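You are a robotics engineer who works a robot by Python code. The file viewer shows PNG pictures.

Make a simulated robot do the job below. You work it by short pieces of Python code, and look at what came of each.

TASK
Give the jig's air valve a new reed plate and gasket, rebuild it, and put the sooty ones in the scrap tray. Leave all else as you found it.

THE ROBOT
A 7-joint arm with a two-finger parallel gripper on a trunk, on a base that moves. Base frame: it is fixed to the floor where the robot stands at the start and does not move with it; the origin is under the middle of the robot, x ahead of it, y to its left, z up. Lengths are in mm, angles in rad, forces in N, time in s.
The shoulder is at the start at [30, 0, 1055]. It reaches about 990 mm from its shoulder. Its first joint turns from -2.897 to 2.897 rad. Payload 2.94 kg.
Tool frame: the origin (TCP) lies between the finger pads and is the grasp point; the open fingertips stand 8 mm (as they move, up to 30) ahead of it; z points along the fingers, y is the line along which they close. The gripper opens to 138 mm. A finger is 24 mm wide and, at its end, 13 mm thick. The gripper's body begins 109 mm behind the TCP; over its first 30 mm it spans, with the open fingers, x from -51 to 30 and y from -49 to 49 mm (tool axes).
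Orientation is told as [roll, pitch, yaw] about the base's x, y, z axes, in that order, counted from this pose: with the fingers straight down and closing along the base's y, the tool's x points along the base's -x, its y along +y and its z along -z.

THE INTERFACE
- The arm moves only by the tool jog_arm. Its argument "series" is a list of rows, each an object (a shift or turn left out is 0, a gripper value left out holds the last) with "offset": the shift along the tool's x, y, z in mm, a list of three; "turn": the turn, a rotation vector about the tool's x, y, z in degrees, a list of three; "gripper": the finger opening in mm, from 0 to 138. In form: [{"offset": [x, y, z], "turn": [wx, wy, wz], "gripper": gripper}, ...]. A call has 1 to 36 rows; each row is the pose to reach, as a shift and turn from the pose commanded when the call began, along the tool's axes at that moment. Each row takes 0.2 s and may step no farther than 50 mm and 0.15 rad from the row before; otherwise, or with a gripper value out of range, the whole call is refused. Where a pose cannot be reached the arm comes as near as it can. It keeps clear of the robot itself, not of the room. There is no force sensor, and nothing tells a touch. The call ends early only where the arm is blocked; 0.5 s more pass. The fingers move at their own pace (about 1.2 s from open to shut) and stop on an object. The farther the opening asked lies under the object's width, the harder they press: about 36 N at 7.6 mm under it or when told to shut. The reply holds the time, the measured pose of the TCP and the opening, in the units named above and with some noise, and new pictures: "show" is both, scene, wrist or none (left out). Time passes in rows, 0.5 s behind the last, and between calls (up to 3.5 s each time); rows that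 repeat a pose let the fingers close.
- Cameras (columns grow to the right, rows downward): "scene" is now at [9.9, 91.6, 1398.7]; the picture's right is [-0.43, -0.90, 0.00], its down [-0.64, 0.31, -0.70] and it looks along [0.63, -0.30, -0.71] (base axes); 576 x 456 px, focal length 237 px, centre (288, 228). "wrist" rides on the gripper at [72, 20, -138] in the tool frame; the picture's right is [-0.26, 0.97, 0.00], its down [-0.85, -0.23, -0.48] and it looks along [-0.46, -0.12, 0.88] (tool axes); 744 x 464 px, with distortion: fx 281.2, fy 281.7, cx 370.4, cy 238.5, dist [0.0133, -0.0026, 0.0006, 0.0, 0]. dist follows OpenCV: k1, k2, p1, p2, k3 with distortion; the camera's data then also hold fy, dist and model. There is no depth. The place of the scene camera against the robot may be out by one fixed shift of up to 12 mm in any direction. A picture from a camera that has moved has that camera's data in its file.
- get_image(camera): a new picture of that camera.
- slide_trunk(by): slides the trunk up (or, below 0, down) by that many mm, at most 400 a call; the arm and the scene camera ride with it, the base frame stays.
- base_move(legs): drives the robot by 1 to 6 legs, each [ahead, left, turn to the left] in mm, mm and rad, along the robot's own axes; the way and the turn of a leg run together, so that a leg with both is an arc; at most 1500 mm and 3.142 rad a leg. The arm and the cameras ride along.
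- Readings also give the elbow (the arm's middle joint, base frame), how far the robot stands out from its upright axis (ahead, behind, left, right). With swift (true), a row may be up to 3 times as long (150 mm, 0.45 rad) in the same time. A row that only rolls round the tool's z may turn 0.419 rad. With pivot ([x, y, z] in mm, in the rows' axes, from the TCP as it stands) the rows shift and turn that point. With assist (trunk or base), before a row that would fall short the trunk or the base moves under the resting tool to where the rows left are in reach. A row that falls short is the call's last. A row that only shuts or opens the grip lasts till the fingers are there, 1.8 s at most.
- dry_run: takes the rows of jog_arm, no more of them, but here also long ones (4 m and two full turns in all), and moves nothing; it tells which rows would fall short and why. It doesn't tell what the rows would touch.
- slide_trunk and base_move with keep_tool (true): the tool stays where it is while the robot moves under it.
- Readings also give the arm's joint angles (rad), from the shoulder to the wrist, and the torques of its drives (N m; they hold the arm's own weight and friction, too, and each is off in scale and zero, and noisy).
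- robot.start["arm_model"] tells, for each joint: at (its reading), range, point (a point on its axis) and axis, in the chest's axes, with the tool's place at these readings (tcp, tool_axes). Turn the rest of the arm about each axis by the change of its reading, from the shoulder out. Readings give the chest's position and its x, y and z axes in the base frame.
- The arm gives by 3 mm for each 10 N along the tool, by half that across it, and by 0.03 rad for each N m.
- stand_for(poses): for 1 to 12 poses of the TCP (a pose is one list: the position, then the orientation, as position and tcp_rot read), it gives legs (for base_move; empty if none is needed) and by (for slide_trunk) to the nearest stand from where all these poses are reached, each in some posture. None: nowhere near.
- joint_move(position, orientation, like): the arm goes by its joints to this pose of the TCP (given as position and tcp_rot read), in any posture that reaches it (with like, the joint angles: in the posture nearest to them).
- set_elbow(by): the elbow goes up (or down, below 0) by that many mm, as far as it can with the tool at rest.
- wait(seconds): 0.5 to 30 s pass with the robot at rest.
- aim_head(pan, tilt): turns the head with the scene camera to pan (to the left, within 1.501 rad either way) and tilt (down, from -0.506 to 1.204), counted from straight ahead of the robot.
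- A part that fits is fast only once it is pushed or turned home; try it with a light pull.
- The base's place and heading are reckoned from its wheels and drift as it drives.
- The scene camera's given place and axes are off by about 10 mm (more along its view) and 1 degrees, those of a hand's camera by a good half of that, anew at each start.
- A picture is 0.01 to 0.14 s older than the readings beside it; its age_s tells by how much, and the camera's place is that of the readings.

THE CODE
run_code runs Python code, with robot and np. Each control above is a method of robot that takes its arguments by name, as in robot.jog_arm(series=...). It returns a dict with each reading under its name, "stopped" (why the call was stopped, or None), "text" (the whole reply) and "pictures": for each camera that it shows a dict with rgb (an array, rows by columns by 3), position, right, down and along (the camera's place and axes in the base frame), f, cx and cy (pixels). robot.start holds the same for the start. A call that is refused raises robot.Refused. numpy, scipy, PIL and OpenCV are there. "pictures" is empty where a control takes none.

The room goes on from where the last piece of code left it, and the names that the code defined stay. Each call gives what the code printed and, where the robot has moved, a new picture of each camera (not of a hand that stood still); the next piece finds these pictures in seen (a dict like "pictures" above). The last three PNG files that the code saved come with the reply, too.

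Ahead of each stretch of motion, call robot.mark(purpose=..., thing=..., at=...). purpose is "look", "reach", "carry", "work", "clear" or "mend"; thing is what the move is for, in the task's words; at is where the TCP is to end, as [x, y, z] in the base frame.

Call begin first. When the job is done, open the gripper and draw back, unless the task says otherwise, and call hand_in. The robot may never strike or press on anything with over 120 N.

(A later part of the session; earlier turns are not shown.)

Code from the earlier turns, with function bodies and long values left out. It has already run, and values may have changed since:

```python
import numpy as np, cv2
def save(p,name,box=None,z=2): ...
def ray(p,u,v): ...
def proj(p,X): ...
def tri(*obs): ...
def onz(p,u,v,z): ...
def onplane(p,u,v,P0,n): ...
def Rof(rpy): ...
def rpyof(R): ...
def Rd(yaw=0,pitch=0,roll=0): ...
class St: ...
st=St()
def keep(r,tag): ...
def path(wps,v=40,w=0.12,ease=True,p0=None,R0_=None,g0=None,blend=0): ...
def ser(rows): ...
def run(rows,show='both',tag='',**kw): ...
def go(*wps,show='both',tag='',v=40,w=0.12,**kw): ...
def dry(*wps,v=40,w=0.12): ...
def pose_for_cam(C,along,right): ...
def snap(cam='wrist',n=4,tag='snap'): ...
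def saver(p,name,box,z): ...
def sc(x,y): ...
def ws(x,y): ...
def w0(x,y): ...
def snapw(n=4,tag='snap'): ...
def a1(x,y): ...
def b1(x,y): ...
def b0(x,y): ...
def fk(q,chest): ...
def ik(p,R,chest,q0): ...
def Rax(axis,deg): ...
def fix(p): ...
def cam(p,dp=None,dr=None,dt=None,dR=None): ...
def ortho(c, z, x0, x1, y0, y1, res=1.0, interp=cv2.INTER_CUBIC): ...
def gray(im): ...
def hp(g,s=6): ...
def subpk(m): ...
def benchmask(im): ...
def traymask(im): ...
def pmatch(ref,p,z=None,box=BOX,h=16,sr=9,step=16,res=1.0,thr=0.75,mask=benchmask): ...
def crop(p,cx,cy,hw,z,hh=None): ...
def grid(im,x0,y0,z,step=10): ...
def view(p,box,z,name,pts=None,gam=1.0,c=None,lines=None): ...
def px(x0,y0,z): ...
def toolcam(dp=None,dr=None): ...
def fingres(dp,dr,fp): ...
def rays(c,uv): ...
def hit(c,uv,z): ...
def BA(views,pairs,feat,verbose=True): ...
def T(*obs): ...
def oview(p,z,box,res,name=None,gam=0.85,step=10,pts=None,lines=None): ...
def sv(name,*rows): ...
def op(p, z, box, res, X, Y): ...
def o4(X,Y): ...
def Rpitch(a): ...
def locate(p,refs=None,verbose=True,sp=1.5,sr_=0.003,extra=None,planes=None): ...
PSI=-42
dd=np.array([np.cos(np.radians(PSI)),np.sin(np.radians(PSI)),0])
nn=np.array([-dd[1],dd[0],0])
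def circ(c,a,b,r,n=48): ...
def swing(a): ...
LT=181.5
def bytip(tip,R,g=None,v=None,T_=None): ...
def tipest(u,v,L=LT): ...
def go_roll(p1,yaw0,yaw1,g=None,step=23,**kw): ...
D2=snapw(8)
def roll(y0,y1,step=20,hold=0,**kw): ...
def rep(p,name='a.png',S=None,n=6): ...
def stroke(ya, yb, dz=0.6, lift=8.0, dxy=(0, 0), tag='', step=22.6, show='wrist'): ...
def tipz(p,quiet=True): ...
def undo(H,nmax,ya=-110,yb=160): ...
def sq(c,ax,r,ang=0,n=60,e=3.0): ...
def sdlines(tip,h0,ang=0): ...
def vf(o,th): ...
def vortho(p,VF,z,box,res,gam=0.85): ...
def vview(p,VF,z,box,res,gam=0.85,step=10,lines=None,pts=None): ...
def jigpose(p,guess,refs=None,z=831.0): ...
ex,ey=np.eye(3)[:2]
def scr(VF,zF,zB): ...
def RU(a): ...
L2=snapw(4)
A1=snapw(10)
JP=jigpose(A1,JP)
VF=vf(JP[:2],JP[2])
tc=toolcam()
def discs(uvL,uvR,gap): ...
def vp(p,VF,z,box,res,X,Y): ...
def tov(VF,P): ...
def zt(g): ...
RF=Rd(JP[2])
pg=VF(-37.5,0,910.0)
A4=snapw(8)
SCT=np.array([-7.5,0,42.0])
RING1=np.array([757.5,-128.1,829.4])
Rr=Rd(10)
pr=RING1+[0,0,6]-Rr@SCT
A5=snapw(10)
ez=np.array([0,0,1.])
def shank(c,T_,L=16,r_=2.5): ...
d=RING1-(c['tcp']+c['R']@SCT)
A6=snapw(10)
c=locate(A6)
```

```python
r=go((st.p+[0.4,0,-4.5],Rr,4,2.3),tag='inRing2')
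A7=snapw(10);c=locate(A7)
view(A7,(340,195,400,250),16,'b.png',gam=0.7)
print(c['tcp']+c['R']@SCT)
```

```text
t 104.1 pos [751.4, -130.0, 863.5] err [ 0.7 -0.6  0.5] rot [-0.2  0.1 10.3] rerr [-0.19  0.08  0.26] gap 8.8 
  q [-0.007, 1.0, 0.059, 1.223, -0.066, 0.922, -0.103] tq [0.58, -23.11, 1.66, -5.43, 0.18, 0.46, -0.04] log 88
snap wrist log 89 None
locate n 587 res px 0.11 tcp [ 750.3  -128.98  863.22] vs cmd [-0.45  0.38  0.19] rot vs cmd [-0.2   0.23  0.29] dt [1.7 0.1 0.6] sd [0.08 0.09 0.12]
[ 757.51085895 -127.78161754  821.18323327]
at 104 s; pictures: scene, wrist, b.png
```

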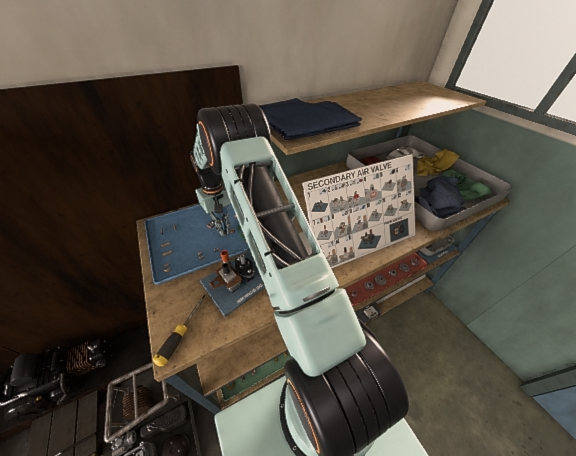

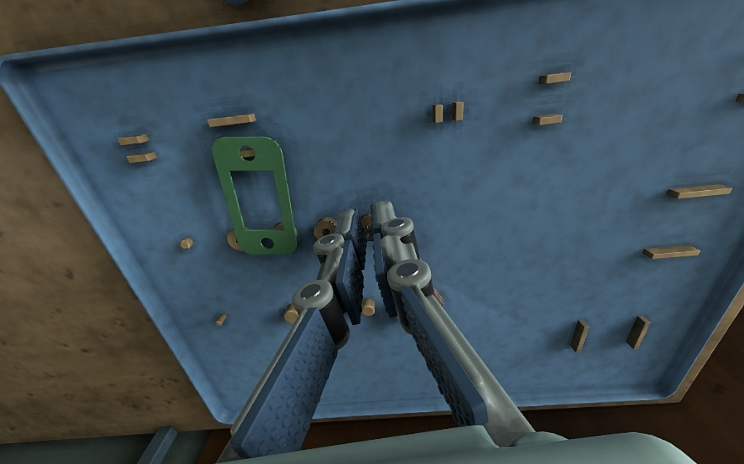

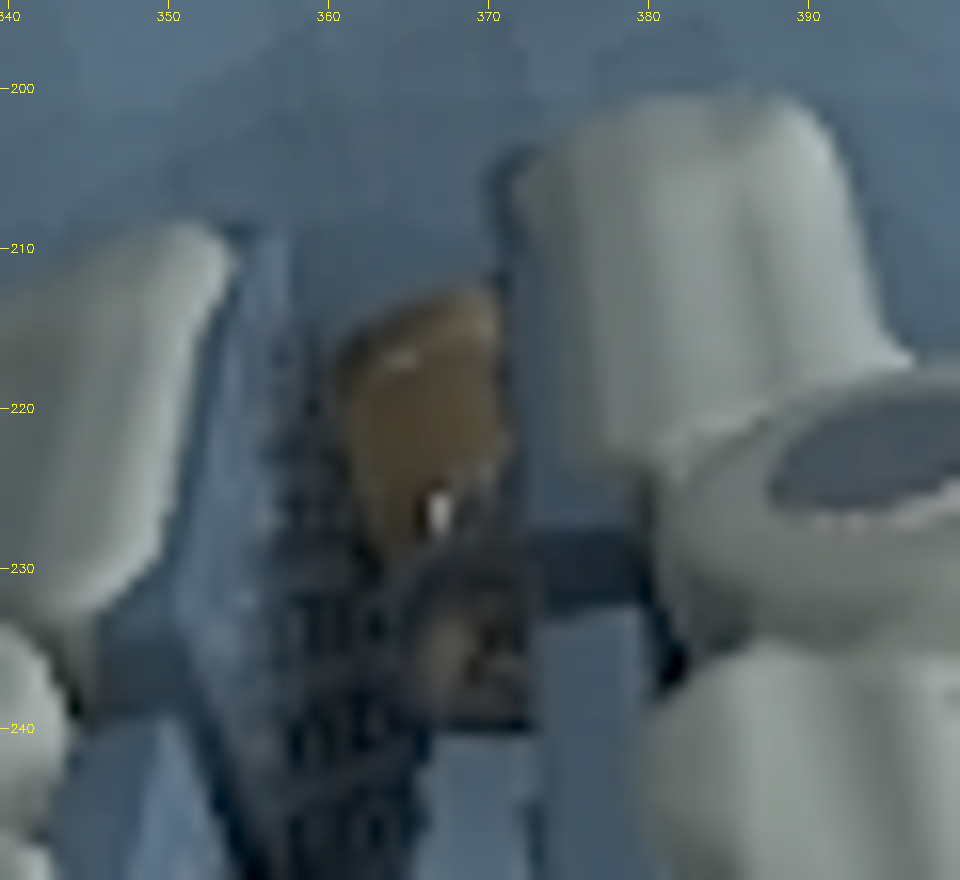

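```python
SCT=np.array([-7.5,0,40.0]);RING1_GRIP=(c['tcp'].copy(),Rr.copy())
robot.mark(purpose='clear',thing='near cover screw',at=[float(x) for x in st.p+[-10,0,45]])
r=go((st.p,Rr,20),(st.p+[0,0,16],Rr,20,16),(st.p+[-20,5,55],Rd(15),30),tag='relRing')
A8=snapw(8);locate(A8)
view(A8,(300,150,440,260),8,'b.png',gam=0.7)
sv('a.png',[oview(p,836,(370,560,-30,160),3.6) for p in (A1,A4)])
print(cam(A1)['position'],cam(L2)['position'])
print('tip',T((A1,(465.5,224.5)),(L2,px(280,100,5)(464,332))))
```

```text
t 105.6 pos [730.2, -123.2, 917.0] err [-0.5  1.2 -1. ] rot [-0.2 -0.2 15.2] rerr [-0.11 -0.27  0.18] gap 30.1 
  q [-0.002, 0.855, 0.082, 1.34, -0.079, 0.946, -0.164] tq [-0.13, -21.59, 1.28, -6.16, 0.08, 0.1, 0.05] log 91
snap wrist log 92 None
locate n 646 res px 0.11 tcp [ 729.34 -122.6   917.47] vs cmd [-1.4   1.76 -0.56] rot vs cmd [-0.17 -0.27  0.22] dt [-0.2  1.1 -0.2] sd [0.14 0.16 0.14]
[ 419.65050194  -94.97708561 1068.59624287] [296.18294521 186.4954672  932.66799114]
tip (array([535.7,  -3.7, 825.8]), [0.1, 0.1])
at 106 s; pictures: scene, wrist, b.png, a.png
```

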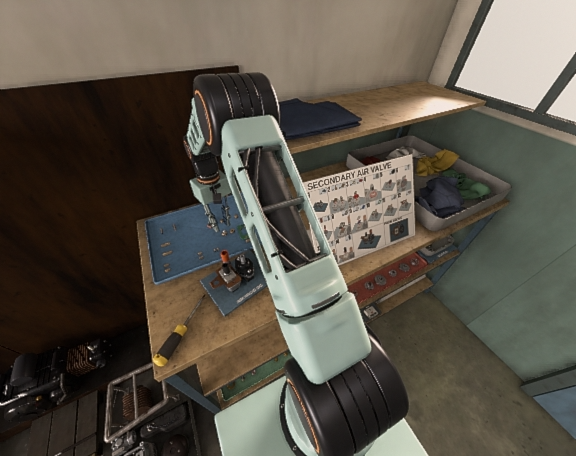

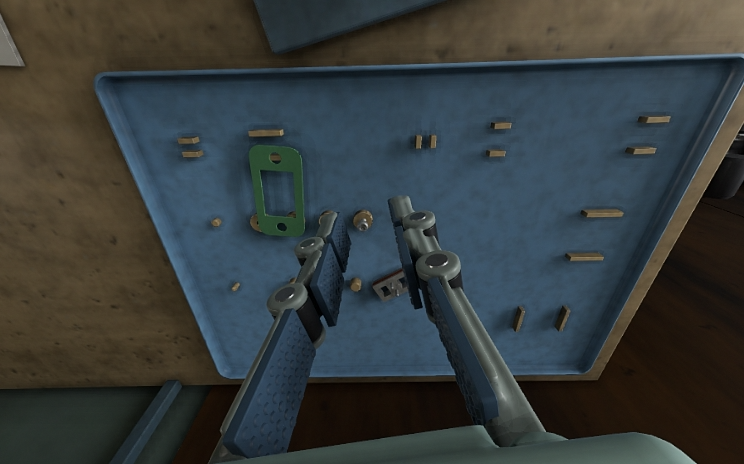

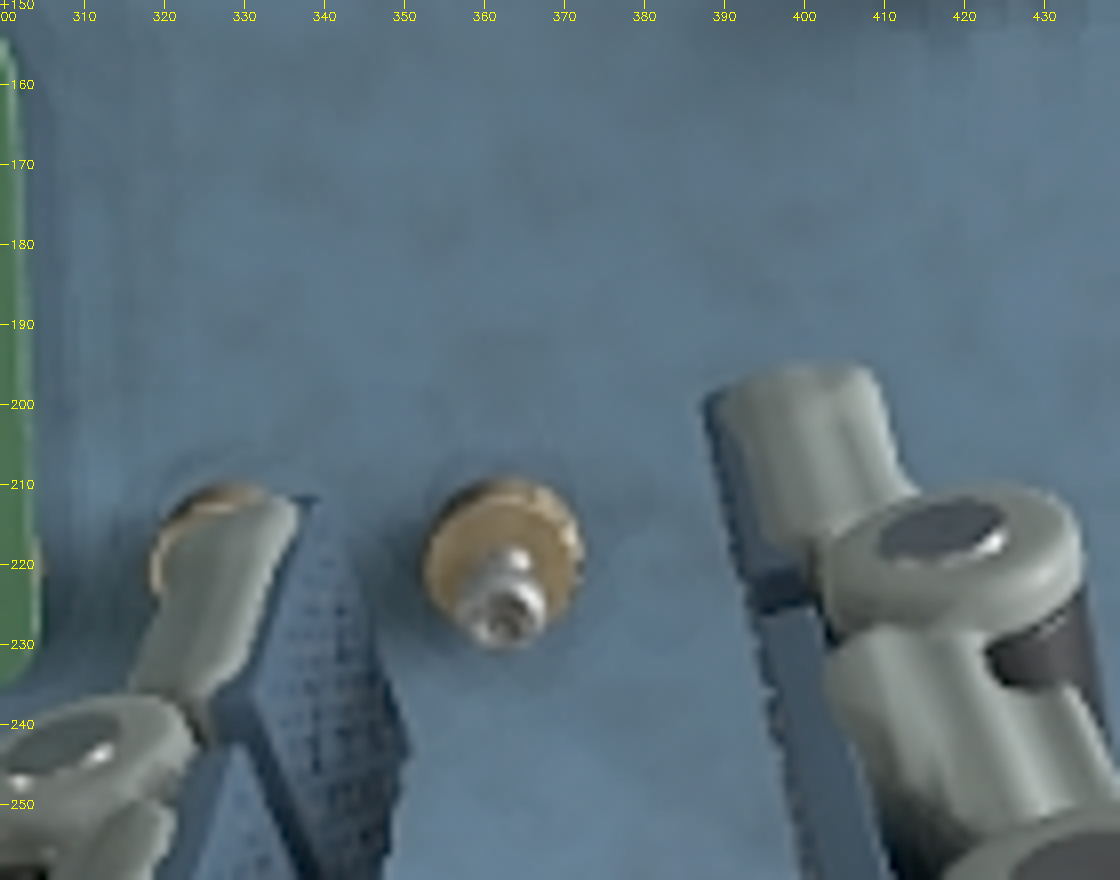

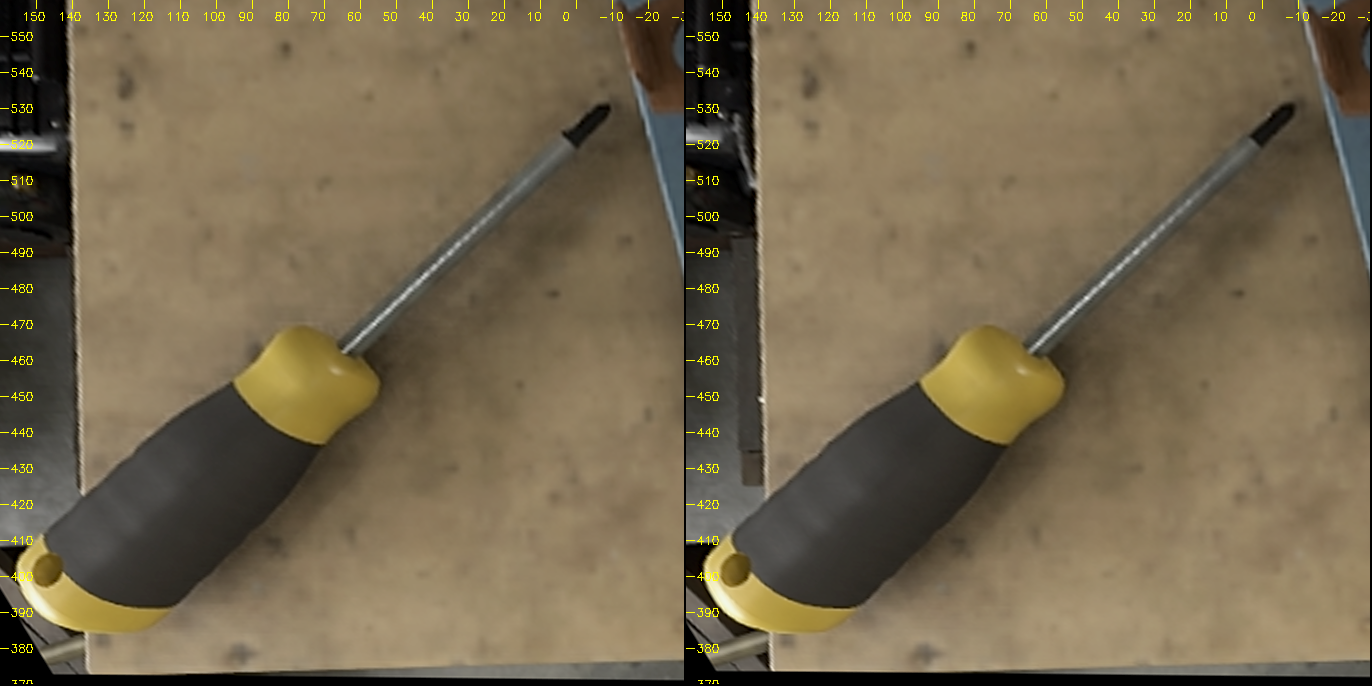

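```python
def setpsi(a):
    global PSI,dd,nn
    PSI=a;dd=np.array([np.cos(np.radians(a)),np.sin(np.radians(a)),0]);nn=np.array([-dd[1],dd[0],0])
setpsi(-44.3)
st.p=cam(A8)['tcp'].copy()
pH=np.array([406.0,122.7,836.7]);RH=RU(86.8)
wps=[(np.array([660,-70,975]),Rd(45),46),(np.array([560,10,985]),Rd(100)@Rax([0,1,0],10),46),(np.array([460,80,945]),RU(42),46),(pH+[8,-8,55],RU(76),46),(pH+[0,0,12],RH,46,22)]
dry(*wps,w=0.14)
robot.mark(purpose='reach',thing='screwdriver',at=[float(x) for x in pH])
r=go(*wps,w=0.14,tag='overSD')
L3=snapw(6);c=locate(L3)
def sdlines(tip,h0,ang=0,up=np.array([0,0,1.])):
    ax=(tip-h0)/np.linalg.norm(tip-h0);a=np.cross(up,ax);a/=np.linalg.norm(a);b=np.cross(ax,a)
    t=np.linspace(0,2*np.pi,60);e=2.7;rr=1/(np.abs(np.cos(t))**e+np.abs(np.sin(t))**e)**(1/e);t=t+np.radians(ang)
    ring=rr[:,None]*(np.cos(t)[:,None]*a+np.sin(t)[:,None]*b)
    return [tip-ax*(203.5-s_)+r_*ring for s_,r_ in ((17,16.3),(77,12.6),(98,12.6))]+[np.array([tip,tip-ax*203.5])]
SDT=np.array([535.7,-3.7,825.8])
sv('a.png',[view(p,(320,150,420,330),6,None,gam=0.8,lines=sdlines(SDT,pH,-18)) for p in (L3,L2)])
```

```text
every row is in reach
t 111.1 pos [406.2, 120.8, 850.8] err [ 0.2 -1.9  2.1] rot [ -3.8  87.1 131.8] rerr [-0.11 -0.38 -0.09] gap 45.8 
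  q [-1.274, 1.367, 0.15, 1.559, -1.087, 1.752, -0.119] tq [0.26, -20.07, 0.56, -0.32, -0.28, 1.88, 0.01] log 94
snap wrist log 95 None
locate n 244 res px 0.06 tcp [405.91 121.   850.34] vs cmd [-0.09 -1.7   1.64] rot vs cmd [-0.05 -0.5  -0.18] dt [-0.4 -0.1 -0.5] sd [0.69 0.32 0.41]
at 111 s; pictures: scene, wrist, a.png
```

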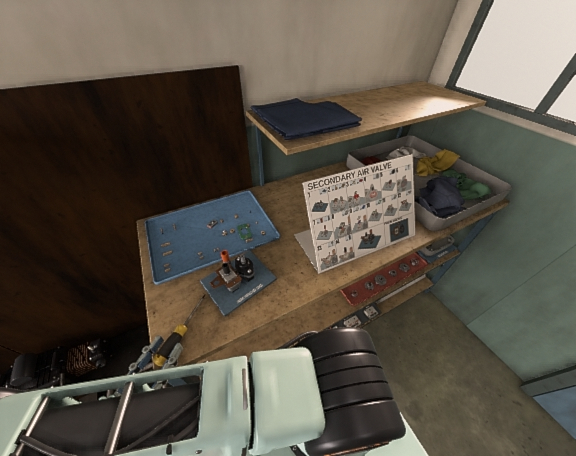

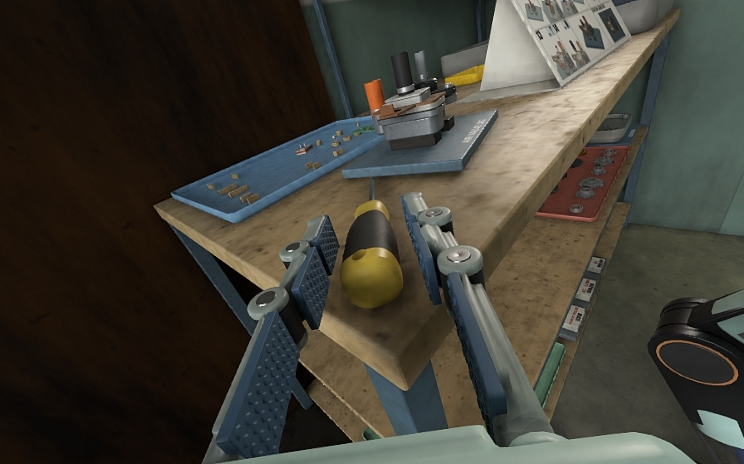

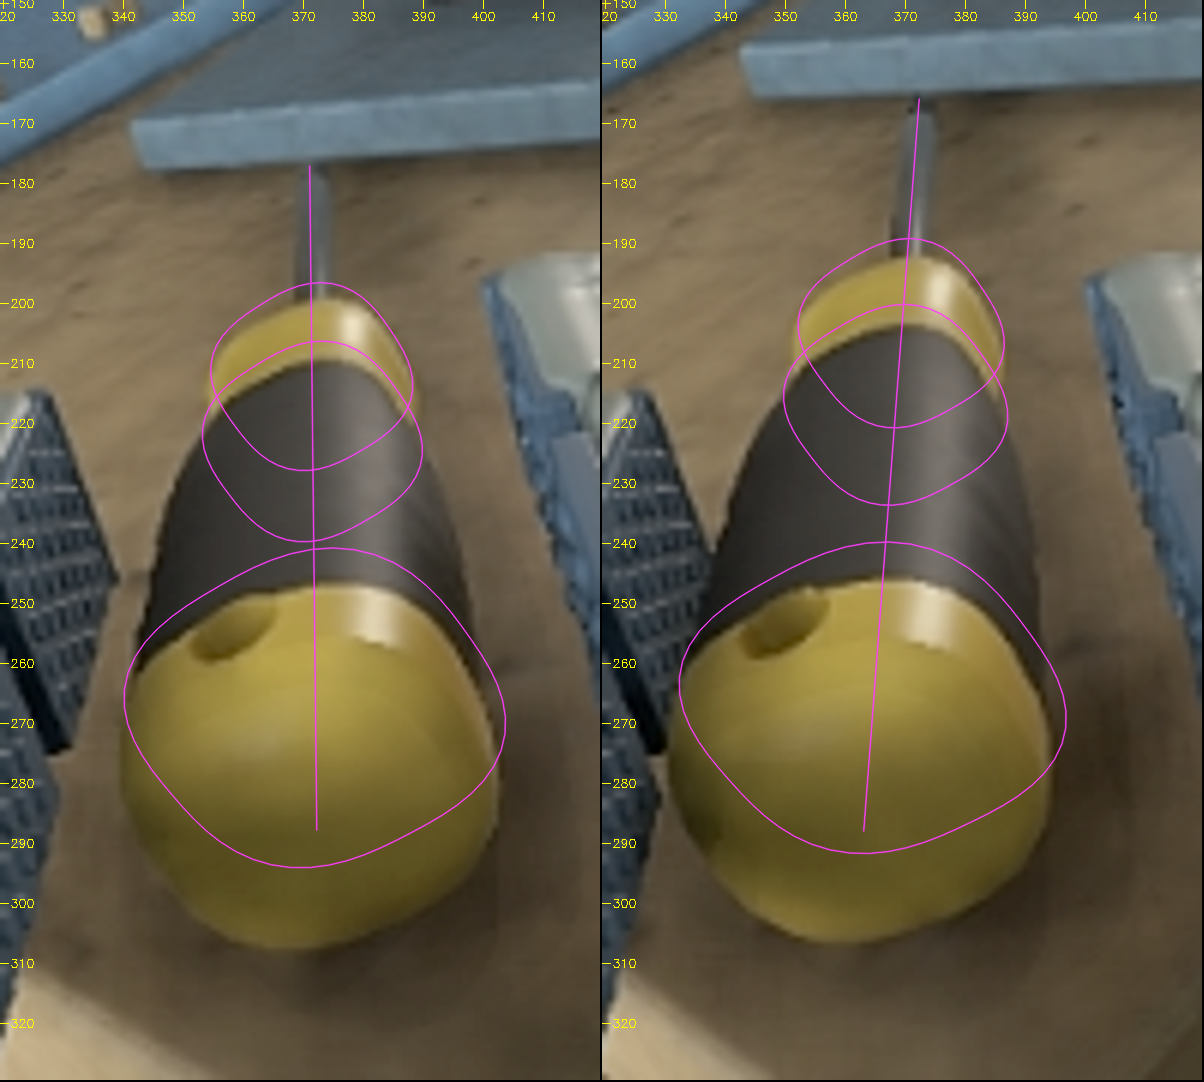

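```python
def plane(p,uv1,uv2):
    c=cam(p);d=rays(c,[uv1,uv2]);n=np.cross(*d);n/=np.linalg.norm(n);return c['position'],n
bxx=(370,560,-30,160)
pa=plane(A1,op(A1,836,bxx,3.6,347,352),op(A1,836,bxx,3.6,570,140))
for pl_ in (plane(L3,(371.6,180),(371.2,276)),plane(L2,(372.3,170),(362.7,276))):
    ax=np.cross(pa[1],pl_[1]);ax*=np.sign(ax[0]);ax/=np.linalg.norm(ax)
    P=np.linalg.solve(np.array([pa[1],pl_[1],ax]),[pa[1]@pa[0],pl_[1]@pl_[0],ax@SDT])
    print('tip',P.round(1),'s22',(P-ax*181.5).round(1),'slope',np.degrees(np.arcsin(ax[2])).round(2),'psi',np.degrees(np.arctan2(ax[1],ax[0])).round(1))
print('hole',T((A1,op(A1,836,bxx,3.6,48,569)),(L3,px(320,150,6)(232,630)),(L2,px(320,150,6)(785-602,626))))
```

```text
tip [535.3  -4.1 825.5] s22 [406.7 123.7 834.2] slope -2.74 psi -44.8
tip [535.8  -3.6 824.4] s22 [407.4 124.5 832.4] slope -2.54 psi -44.9
hole (array([402.9, 131.4, 850.5]), [0.3, 0.1, 0.2])
at 111 s; pictures: none, as the robot has not moved
```

```python
st.p=c['tcp'].copy();setpsi(-44.6)
pH=np.array([406.2,123.3,835.7]);RH=RU(86.7)
r=go((pH+[0,0,3],RH,46,12),(pH,RH,46),(pH,RH,46),(pH,RH,15),tag='gripSD2')
L4=snapw(6);c=locate(L4)
SD_EDGE=(c['tcp'].copy(),RH.copy())
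sv('a.png',[view(p,(320,150,420,310),6,None,gam=0.8) for p in (L4,D2)])
```

```text
t 112.7 pos [408.0, 123.5, 834.8] err [ 1.8  0.2 -0.9] rot [1.000e-01 8.650e+01 1.356e+02] rerr [0.13 0.13 0.16] gap 33.8 
  q [-1.278, 1.403, 0.15, 1.52, -1.091, 1.745, -0.124] tq [0.5, -19.53, 0.5, -0.41, -0.16, 1.91, -0.01] log 97
snap wrist log 98 None
locate n 194 res px 0.05 tcp [405.99 123.59 835.45] vs cmd [-0.21  0.29 -0.25] rot vs cmd [-0.03 -0.08  0.31] dt [-2.   0.9 -1.8] sd [0.75 0.36 0.41]
at 113 s; pictures: scene, wrist, a.png
```

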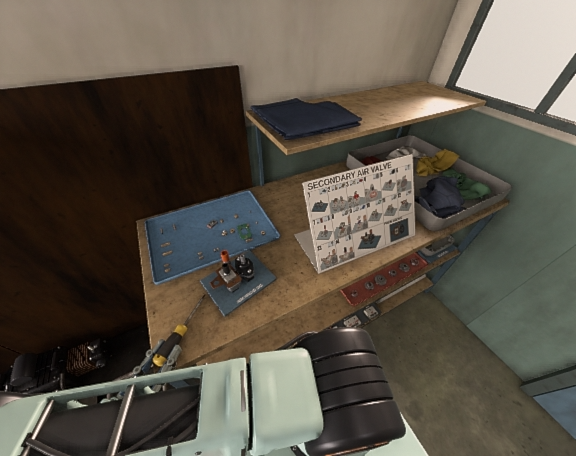

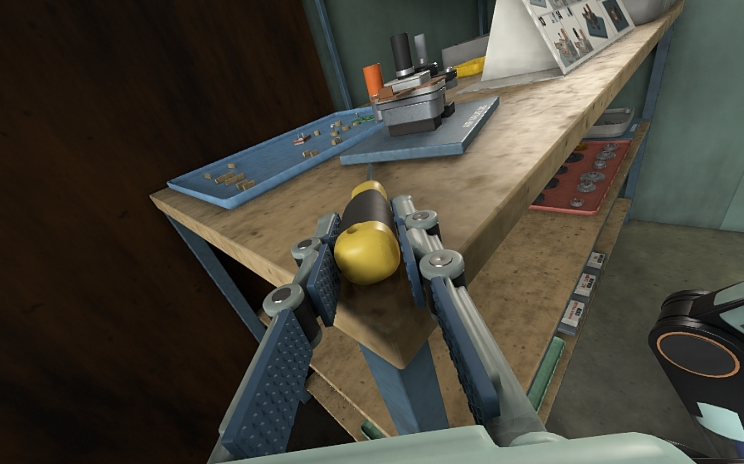

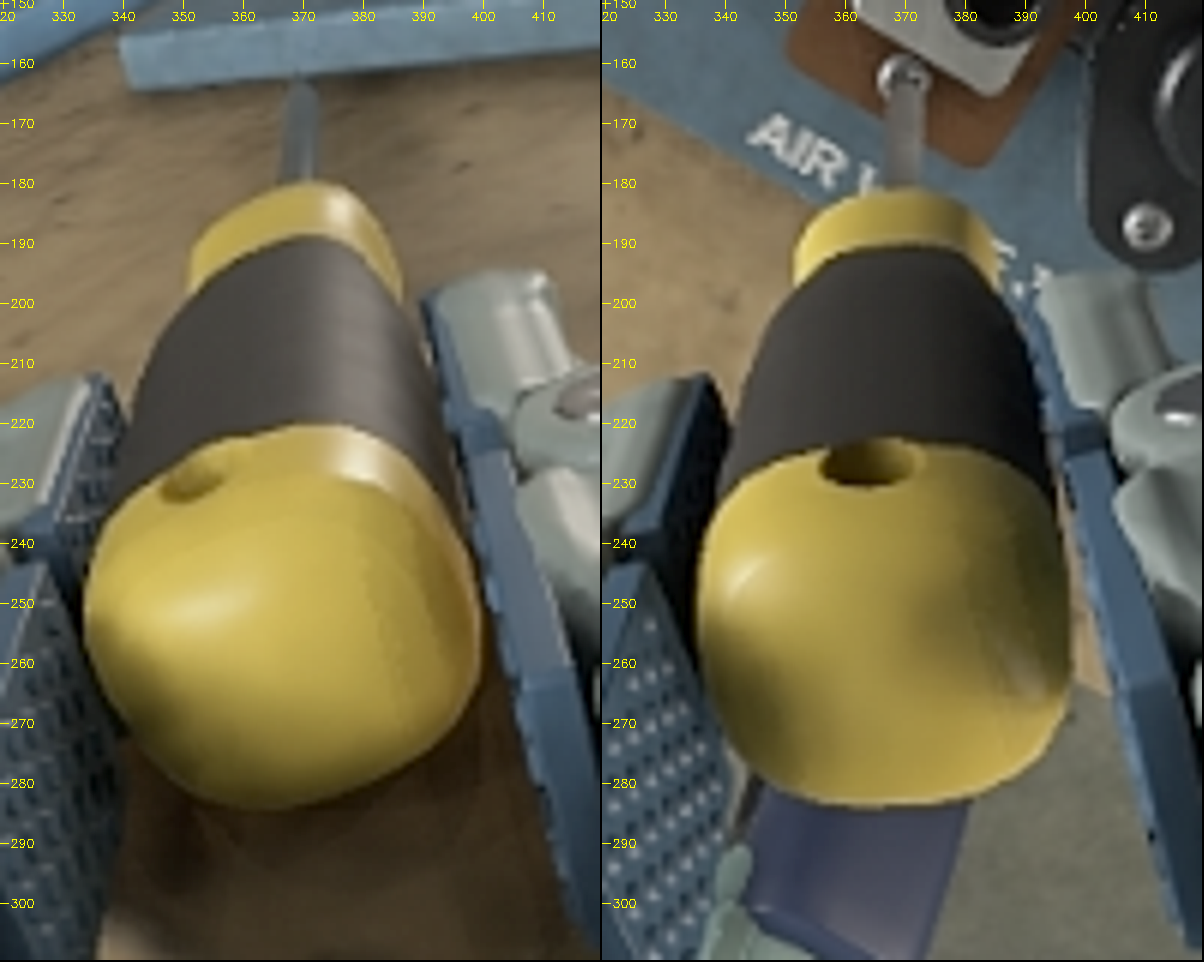

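```python
st.p=c['tcp'].copy()
TIP=tipest(369.4,163.3);print(TIP)
SB=VF(30,0,886.3);print(SB)
tip0=st.p+st.R@TIP
wps=[(st.p+[0,0,12],st.R,15,12),bytip(tip0+[-3,3,55],RU(83),15,45),bytip([535,5,925],RU(66),15),bytip([548,-10,955],RU(42),15),bytip([560,-45,960],RU(16),15),bytip([SB[0]+2,SB[1]+3,940],Rd(122),15),bytip([SB[0],SB[1],897],Rd(100),15,T_=np.array([0,0,LT]))]
dry(*wps,w=0.14)
robot.mark(purpose='carry',thing='screwdriver to the far cover screw',at=[float(x) for x in wps[-1][0]])
rows=path(wps,w=0.14);pe=rows[-1][0]
rows+=[(pe,Rd(y),15) for y in np.linspace(100,-133,12)[1:]]
r=run(rows,tag='overB')
B1=snapw(8);c=locate(B1);JP=jigpose(B1,JP)
print('tip',c['tcp']+c['R']@TIP)
view(B1,(340,135,400,195),16,'a.png',gam=0.8,pts=[SB,c['tcp']+c['R']@TIP]);
```

```text
[ -0.28883558   0.34530441 181.5       ]
[561.58779442 -78.27138452 886.3       ]
every row is in reach
t 119.2 pos [563.1, -79.2, 1078.1] err [ 1.5 -0.9 -0.4] rot [ 1.000e-01  2.000e-01 -1.326e+02] rerr [ 0.09 -0.16  0.36] gap 33.8 
  q [-0.614, 0.267, -0.518, 1.859, 0.154, 1.052, 2.347] tq [0.38, -12.54, -0.25, -6.41, -0.08, -0.11, 0.08] log 100
snap wrist log 101 None
locate n 969 res px 0.08 tcp [ 563.85  -78.51 1078.78] vs cmd [ 2.26 -0.23  0.28] rot vs cmd [ 0.29 -0.15  0.32] dt [-0.  -1.   0.7] sd [0.41 0.36 0.23]
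jig [531.35 -86.28  14.5 ] 29 0.21
tip [564.37348427 -78.02791099 897.28065011]
at 119 s; pictures: scene, wrist, a.png
```

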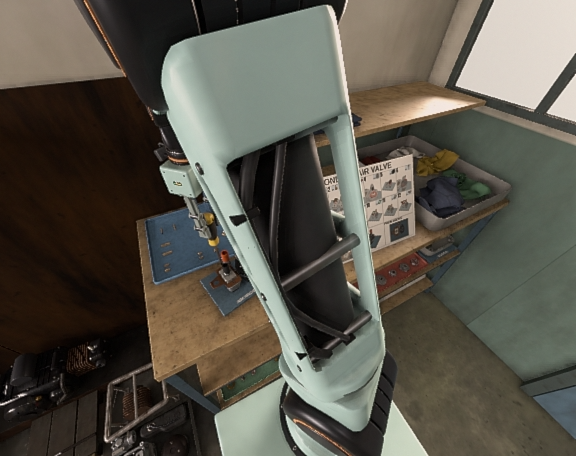

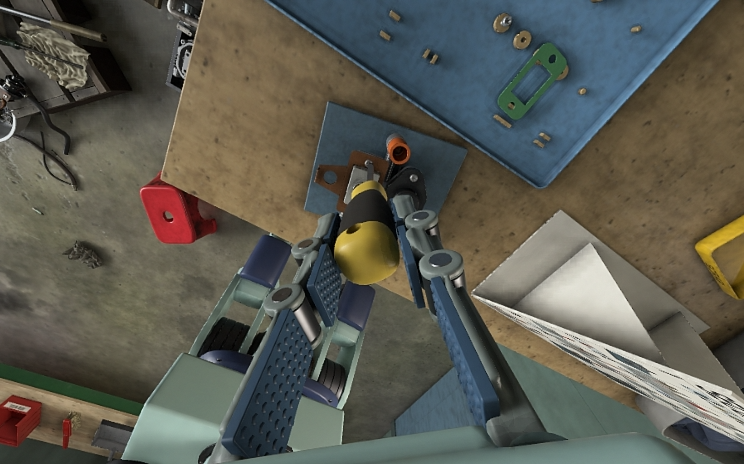

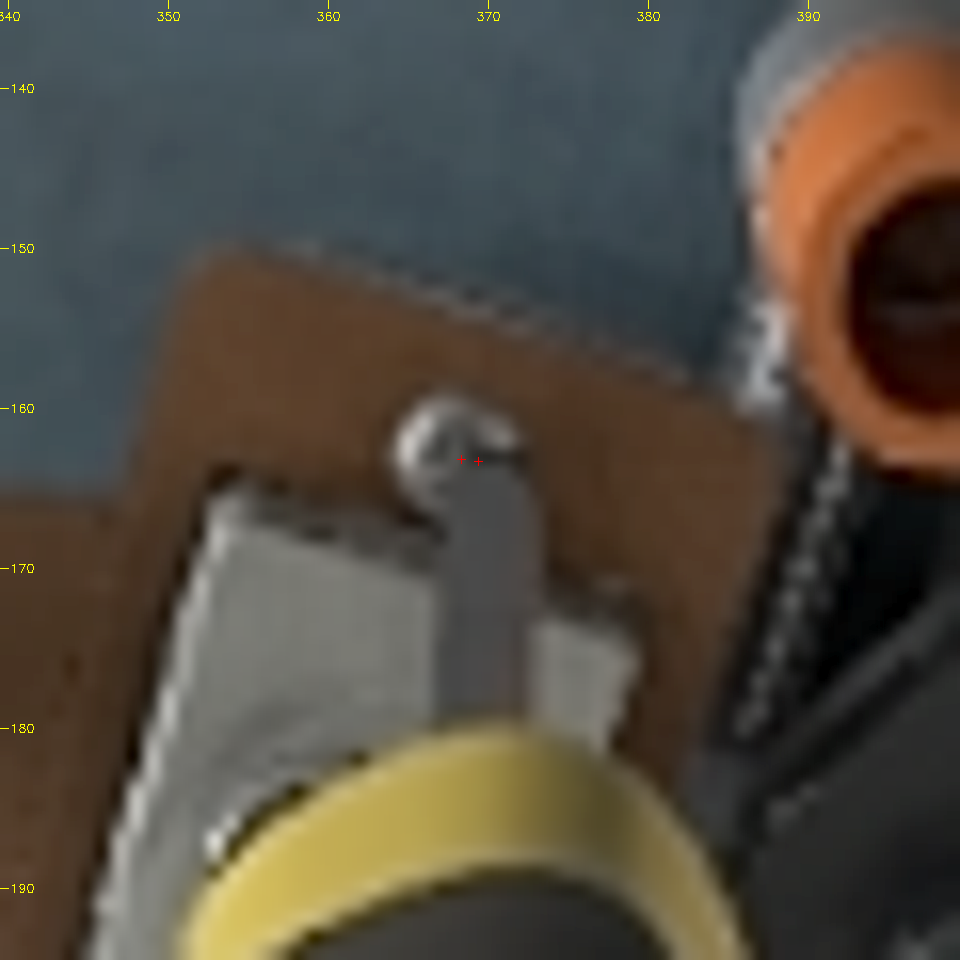

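```python
TIP=tipest(369.8,163.3);tipw=c['tcp']+c['R']@TIP
SBv=hit(c,[(368.2,163.2)],886.0)[0];print(SBv,tipw)
d=np.r_[(0.3*SB[:2]+0.7*SBv[:2])-tipw[:2],0];print(d)
st.p=c['tcp'].copy();dz=883.0-tipw[2]
robot.mark(purpose='work',thing='far cover screw: undo it',at=[float(x) for x in st.p+d+[0,0,dz]])
r=go((st.p+d+[0,0,-7],st.R,None,4),(st.p+d+[0,0,dz],st.R,None,3),tag='inB')
B2=snapw(8);rep(B2,'a.png',S=SB);
```

```text
[561.4464745  -78.15056901 886.        ] [564.61218329 -78.40614351 897.27933549]
[-3.12331282  0.21932985  0.        ]
t 120.6 pos [559.4, -78.5, 1068.1] err [-1.3 -0.2  3.6] rot [-1.00e-01  2.00e-01 -1.33e+02] rerr [ 0.21 -0.11  0.02] gap 33.8 
  q [-0.613, 0.276, -0.515, 1.885, 0.161, 1.021, 2.351] tq [0.33, -8.24, -0.12, -3.34, 0.08, -0.42, -0.03] log 103
snap wrist log 104 None
locate n 926 res px 0.08 tcp [ 560.13  -78.31 1067.76] vs cmd [-0.6  -0.02  3.26] rot vs cmd [ 0.35 -0.14 -0.13] dt [ 1.1 -1.5 -0.5] sd [0.4  0.35 0.22]
tip [560.84 -78.03 886.26]
at 121 s; pictures: scene, wrist, a.png
```

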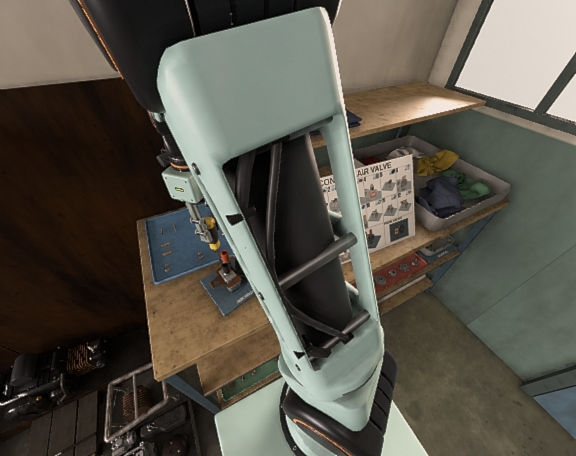

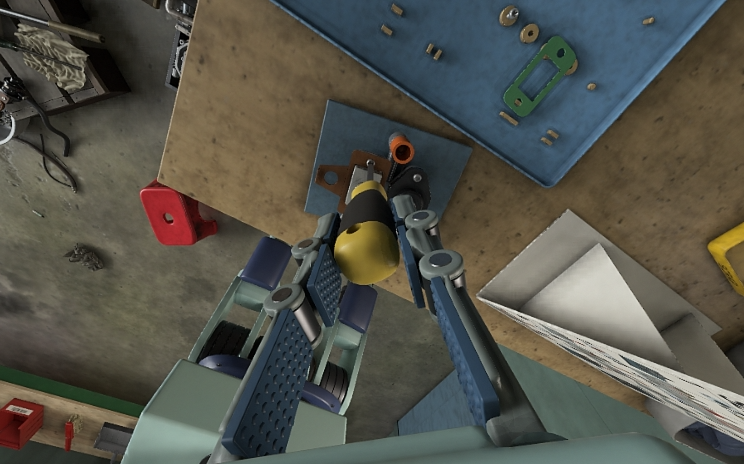

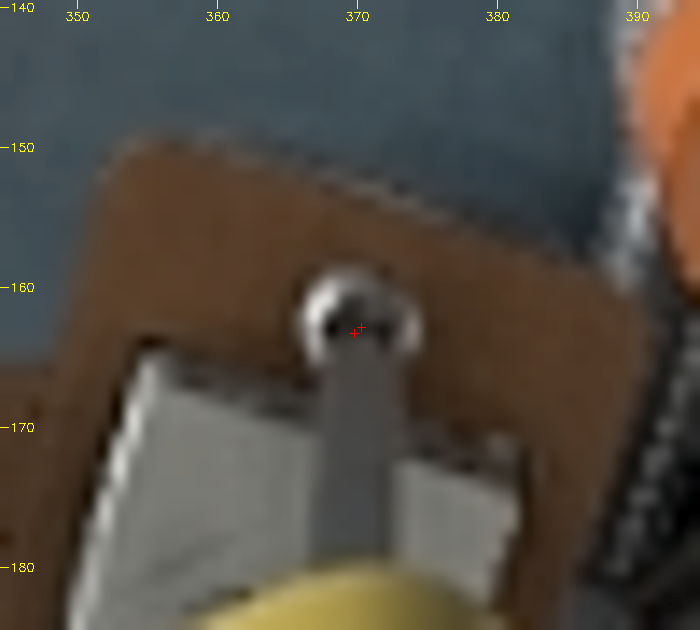

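```python
r=roll(-133,160,step=21,tag='B1')
HB=[snapw(6)];print('   tip',tipz(HB[-1]).round(2))
def undo(H,nmax,ya=-110,yb=160):
    z0=tipz(H[-1])[2]
    for k in range(nmax):
        r=stroke(ya,yb,dz=0.6,tag='s');p=snapw(4);H.append(p);t=tipz(p);print('   tip',t.round(2),'rise',round(t[2]-z0,2),'give',round(cam(p)['tcp'][2]-st.p[2],1))
        if r['stopped'] or abs(t[2]-z0-0.6)>0.35 or abs(r['joint torques'][6])>0.25: print('change');break
        z0=t[2]
if abs(r['joint torques'][6])<0.25: undo(HB,3)
sv('a.png',[view(p,(345,140,395,185),9,None,gam=0.8) for p in (HB[0],HB[-2],HB[-1])])
print(jigpose(HB[-1],JP))
```

```text
t 123.8 pos [560.3, -78.6, 1067.5] err [-0.4 -0.3  3. ] rot [-5.0e-01  1.0e-01  1.6e+02] rerr [ 0.45 -0.28 -0.03] gap 33.8 
  q [0.058, 0.25, 0.26, 1.887, -0.068, 1.007, -2.564] tq [0.16, -10.87, 1.18, -2.94, -0.38, 0.31, -0.02] log 106
snap wrist log 107 None
   tip [561.86 -78.21 885.96]
t 130.0 pos [561.0, -76.2, 1069.1] err [0.3 2.1 4. ] rot [ -0.2   0.2 159.9] rerr [ 0.1  -0.22 -0.09] gap 33.8 
  q [0.042, 0.25, 0.25, 1.885, -0.072, 1.011, -2.553] tq [0.35, -10.84, 0.94, -3.01, -0.21, 0.58, -0.03] log 108
snap wrist log 109 None
   tip [561.92 -78.22 886.56] rise 0.6 give 3.0
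t 136.3 pos [561.7, -77.6, 1068.8] err [1.  0.7 3.1] rot [-3.000e-01  1.000e-01  1.599e+02] rerr [ 0.25 -0.15 -0.09] gap 33.8 
  q [0.072, 0.251, 0.281, 1.881, -0.079, 1.014, -2.55] tq [0.75, -10.13, 0.8, -3.87, -0.18, 0.42, -0.02] log 110
snap wrist log 111 None
   tip [561.8  -78.28 887.2 ] rise 0.64 give 3.0
t 142.4 pos [560.6, -77.5, 1069.7] err [-0.1  0.8  3.4] rot [ -0.4   0.5 159.8] rerr [ 0.2  -0.62 -0.2 ] gap 33.8 
  q [0.094, 0.246, 0.309, 1.89, -0.087, 1.007, -2.539] tq [1.12, -10.78, 1.0, -4.64, -0.24, 0.6, -0.02] log 112
snap wrist log 113 None
   tip [561.79 -78.26 887.77] rise 0.57 give 3.0
jig [531.74 -85.9   14.54] 28 0.19
[531.73636419 -85.90226052  14.53892761]
at 142 s; pictures: scene, wrist, a.png
```

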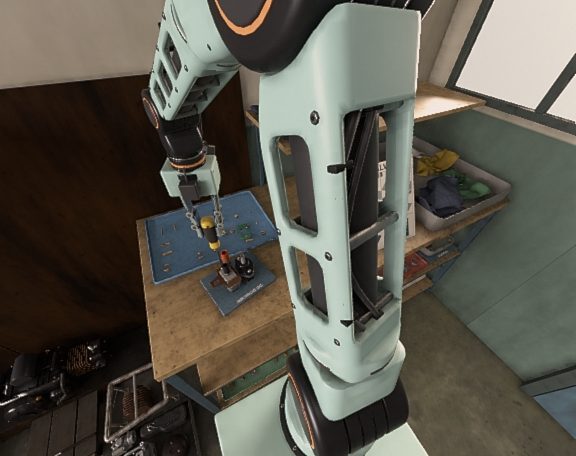

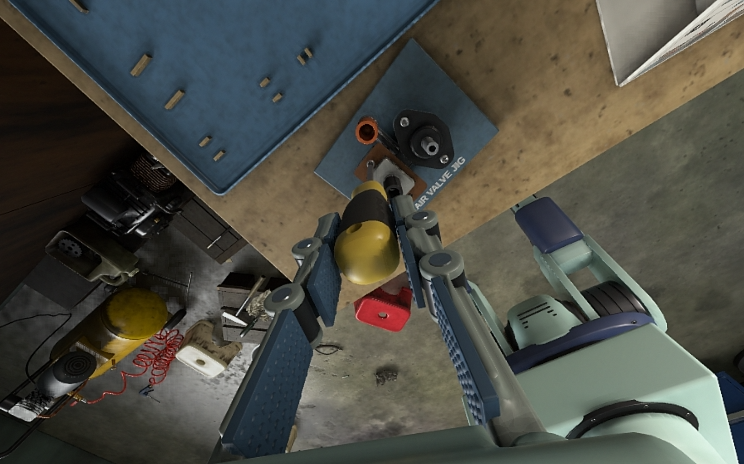

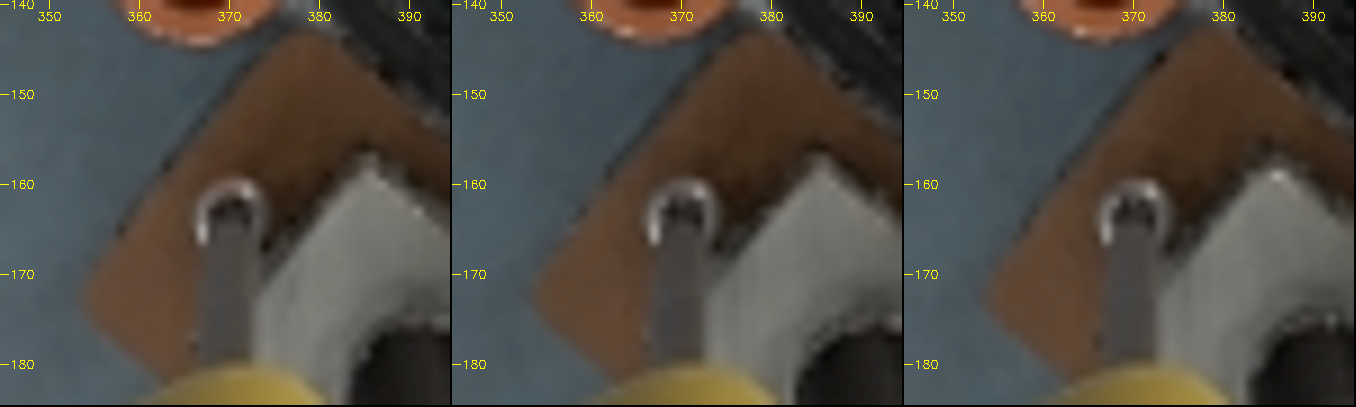

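```python
undo(HB,1)
if abs(st.last['joint torques'][6])<0.25:
    st.g=29.6
    undo(HB,1)
sv('a.png',[view(p,(320,140,420,300),5,None,gam=0.8) for p in (HB[0],HB[-1])])
print(jigpose(HB[-1],JP))
```

```text
t 148.8 pos [559.4, -77.2, 1070.4] err [-1.3  1.1  3.5] rot [ -0.3   0.2 159.8] rerr [ 0.19 -0.31 -0.2 ] gap 33.8 
  q [0.155, 0.257, 0.377, 1.881, -0.106, 1.018, -2.524] tq [0.68, -10.79, 1.14, -3.28, -0.45, 0.36, -0.04] log 114
snap wrist log 115 None
   tip [561.89 -78.3  888.34] rise 0.57 give 2.9
t 155.1 pos [560.7, -78.6, 1070.3] err [-0.  -0.3  2.8] rot [ -0.3   0.2 159.8] rerr [ 0.19 -0.31 -0.2 ] gap 33.8 
  q [0.15, 0.253, 0.372, 1.885, -0.105, 1.016, -2.525] tq [0.8, -9.75, 1.31, -3.64, -0.15, 0.63, -0.02] log 116
snap wrist log 117 None
   tip [561.76 -78.93 888.63] rise 0.28 give 2.6
jig [531.76 -85.95  14.53] 30 0.22
[531.76175474 -85.94771396  14.5343806 ]
at 155 s; pictures: scene, wrist, a.png
```

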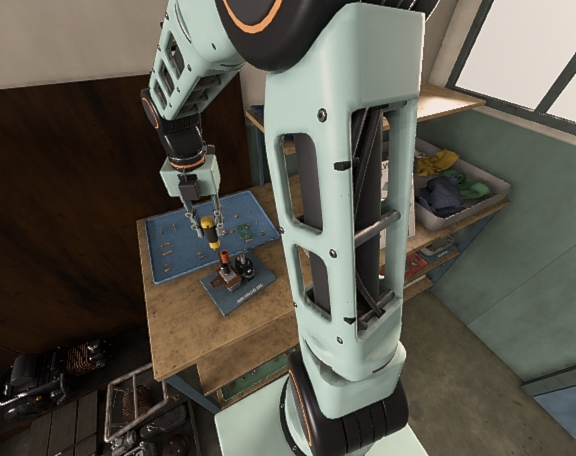

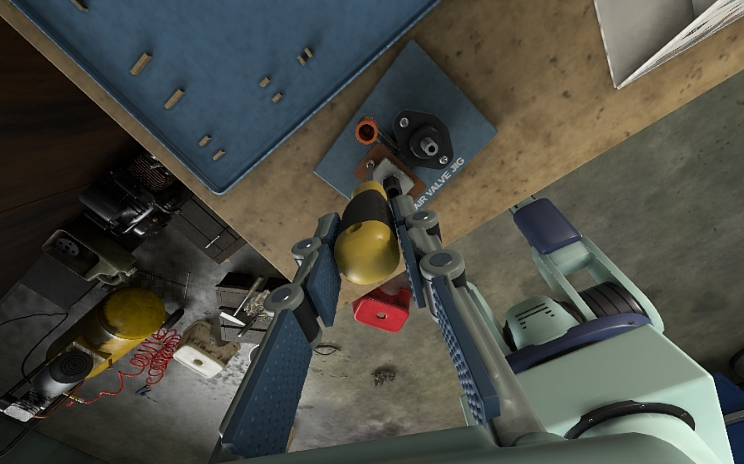

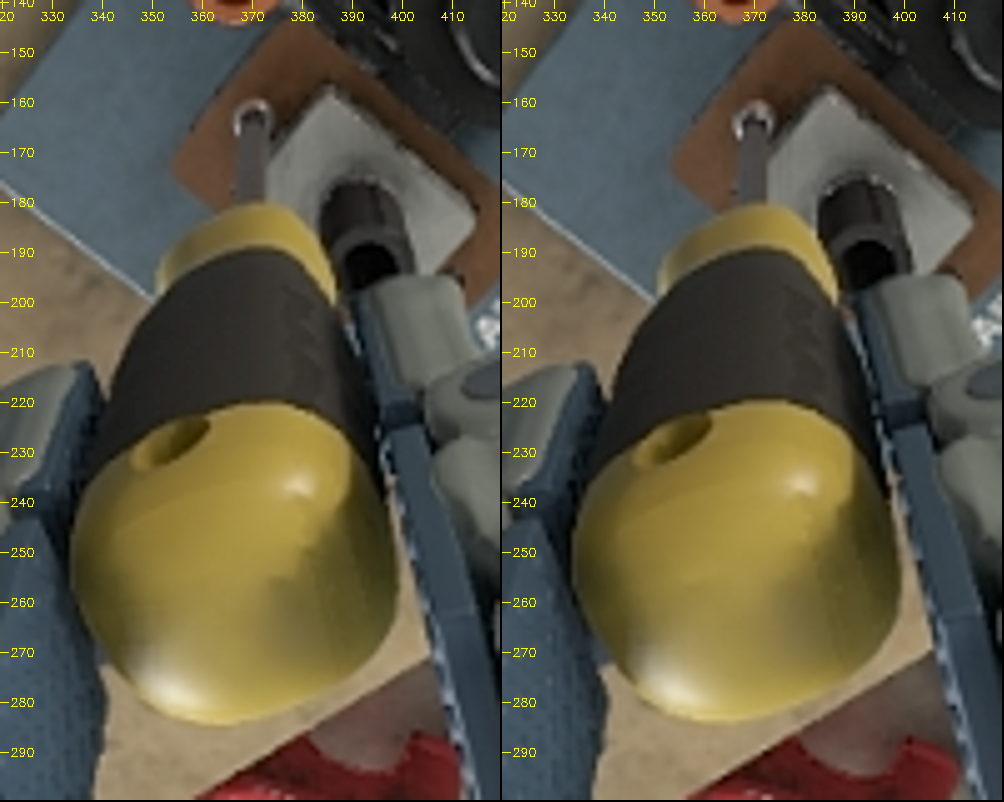

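```python
c=cam(HB[-1]);st.p=c['tcp']+[0,0,-2.6]
pl,Rl=SD_EDGE;pl=pl+[0,0,0.2]
tipl=pl+Rl@TIP
wps=[(st.p+[0,0,10],st.R,15,5),bytip([562,-77,945],Rd(152),15),bytip([560,-45,960],RU(16),15),bytip([548,-10,950],RU(42),15),bytip([537,3,915],RU(66),15),bytip(tipl+[0,0,42],RU(82),15),(pl+[0,0,9],Rl,15,22)]
dry(*wps,w=0.14)
robot.mark(purpose='carry',thing='screwdriver to the bench edge',at=[float(x) for x in pl])
r=go(*wps,w=0.14,tag='layU2')
L5=snapw(6);c=locate(L5)
view(L5,(280,60,460,320),4,'a.png',gam=0.8);
```

```text
every row is in reach
t 159.5 pos [406.0, 125.3, 844.5] err [ 0.   1.7 -0.2] rot [ -2.8  86.4 132.7] rerr [0.33 0.09 0.1 ] gap 33.8 
  q [-1.265, 1.37, 0.168, 1.545, -1.094, 1.761, -0.12] tq [0.49, -20.41, 0.66, -0.12, -0.3, 2.21, 0.01] log 119
snap wrist log 120 None
locate n 245 res px 0.04 tcp [403.59 125.48 845.84] vs cmd [-2.41  1.89  1.19] rot vs cmd [ 0.19 -0.16  0.06] dt [-2.1 -0.  -0.4] sd [0.85 0.39 0.49]
at 159 s; pictures: scene, wrist, a.png
```

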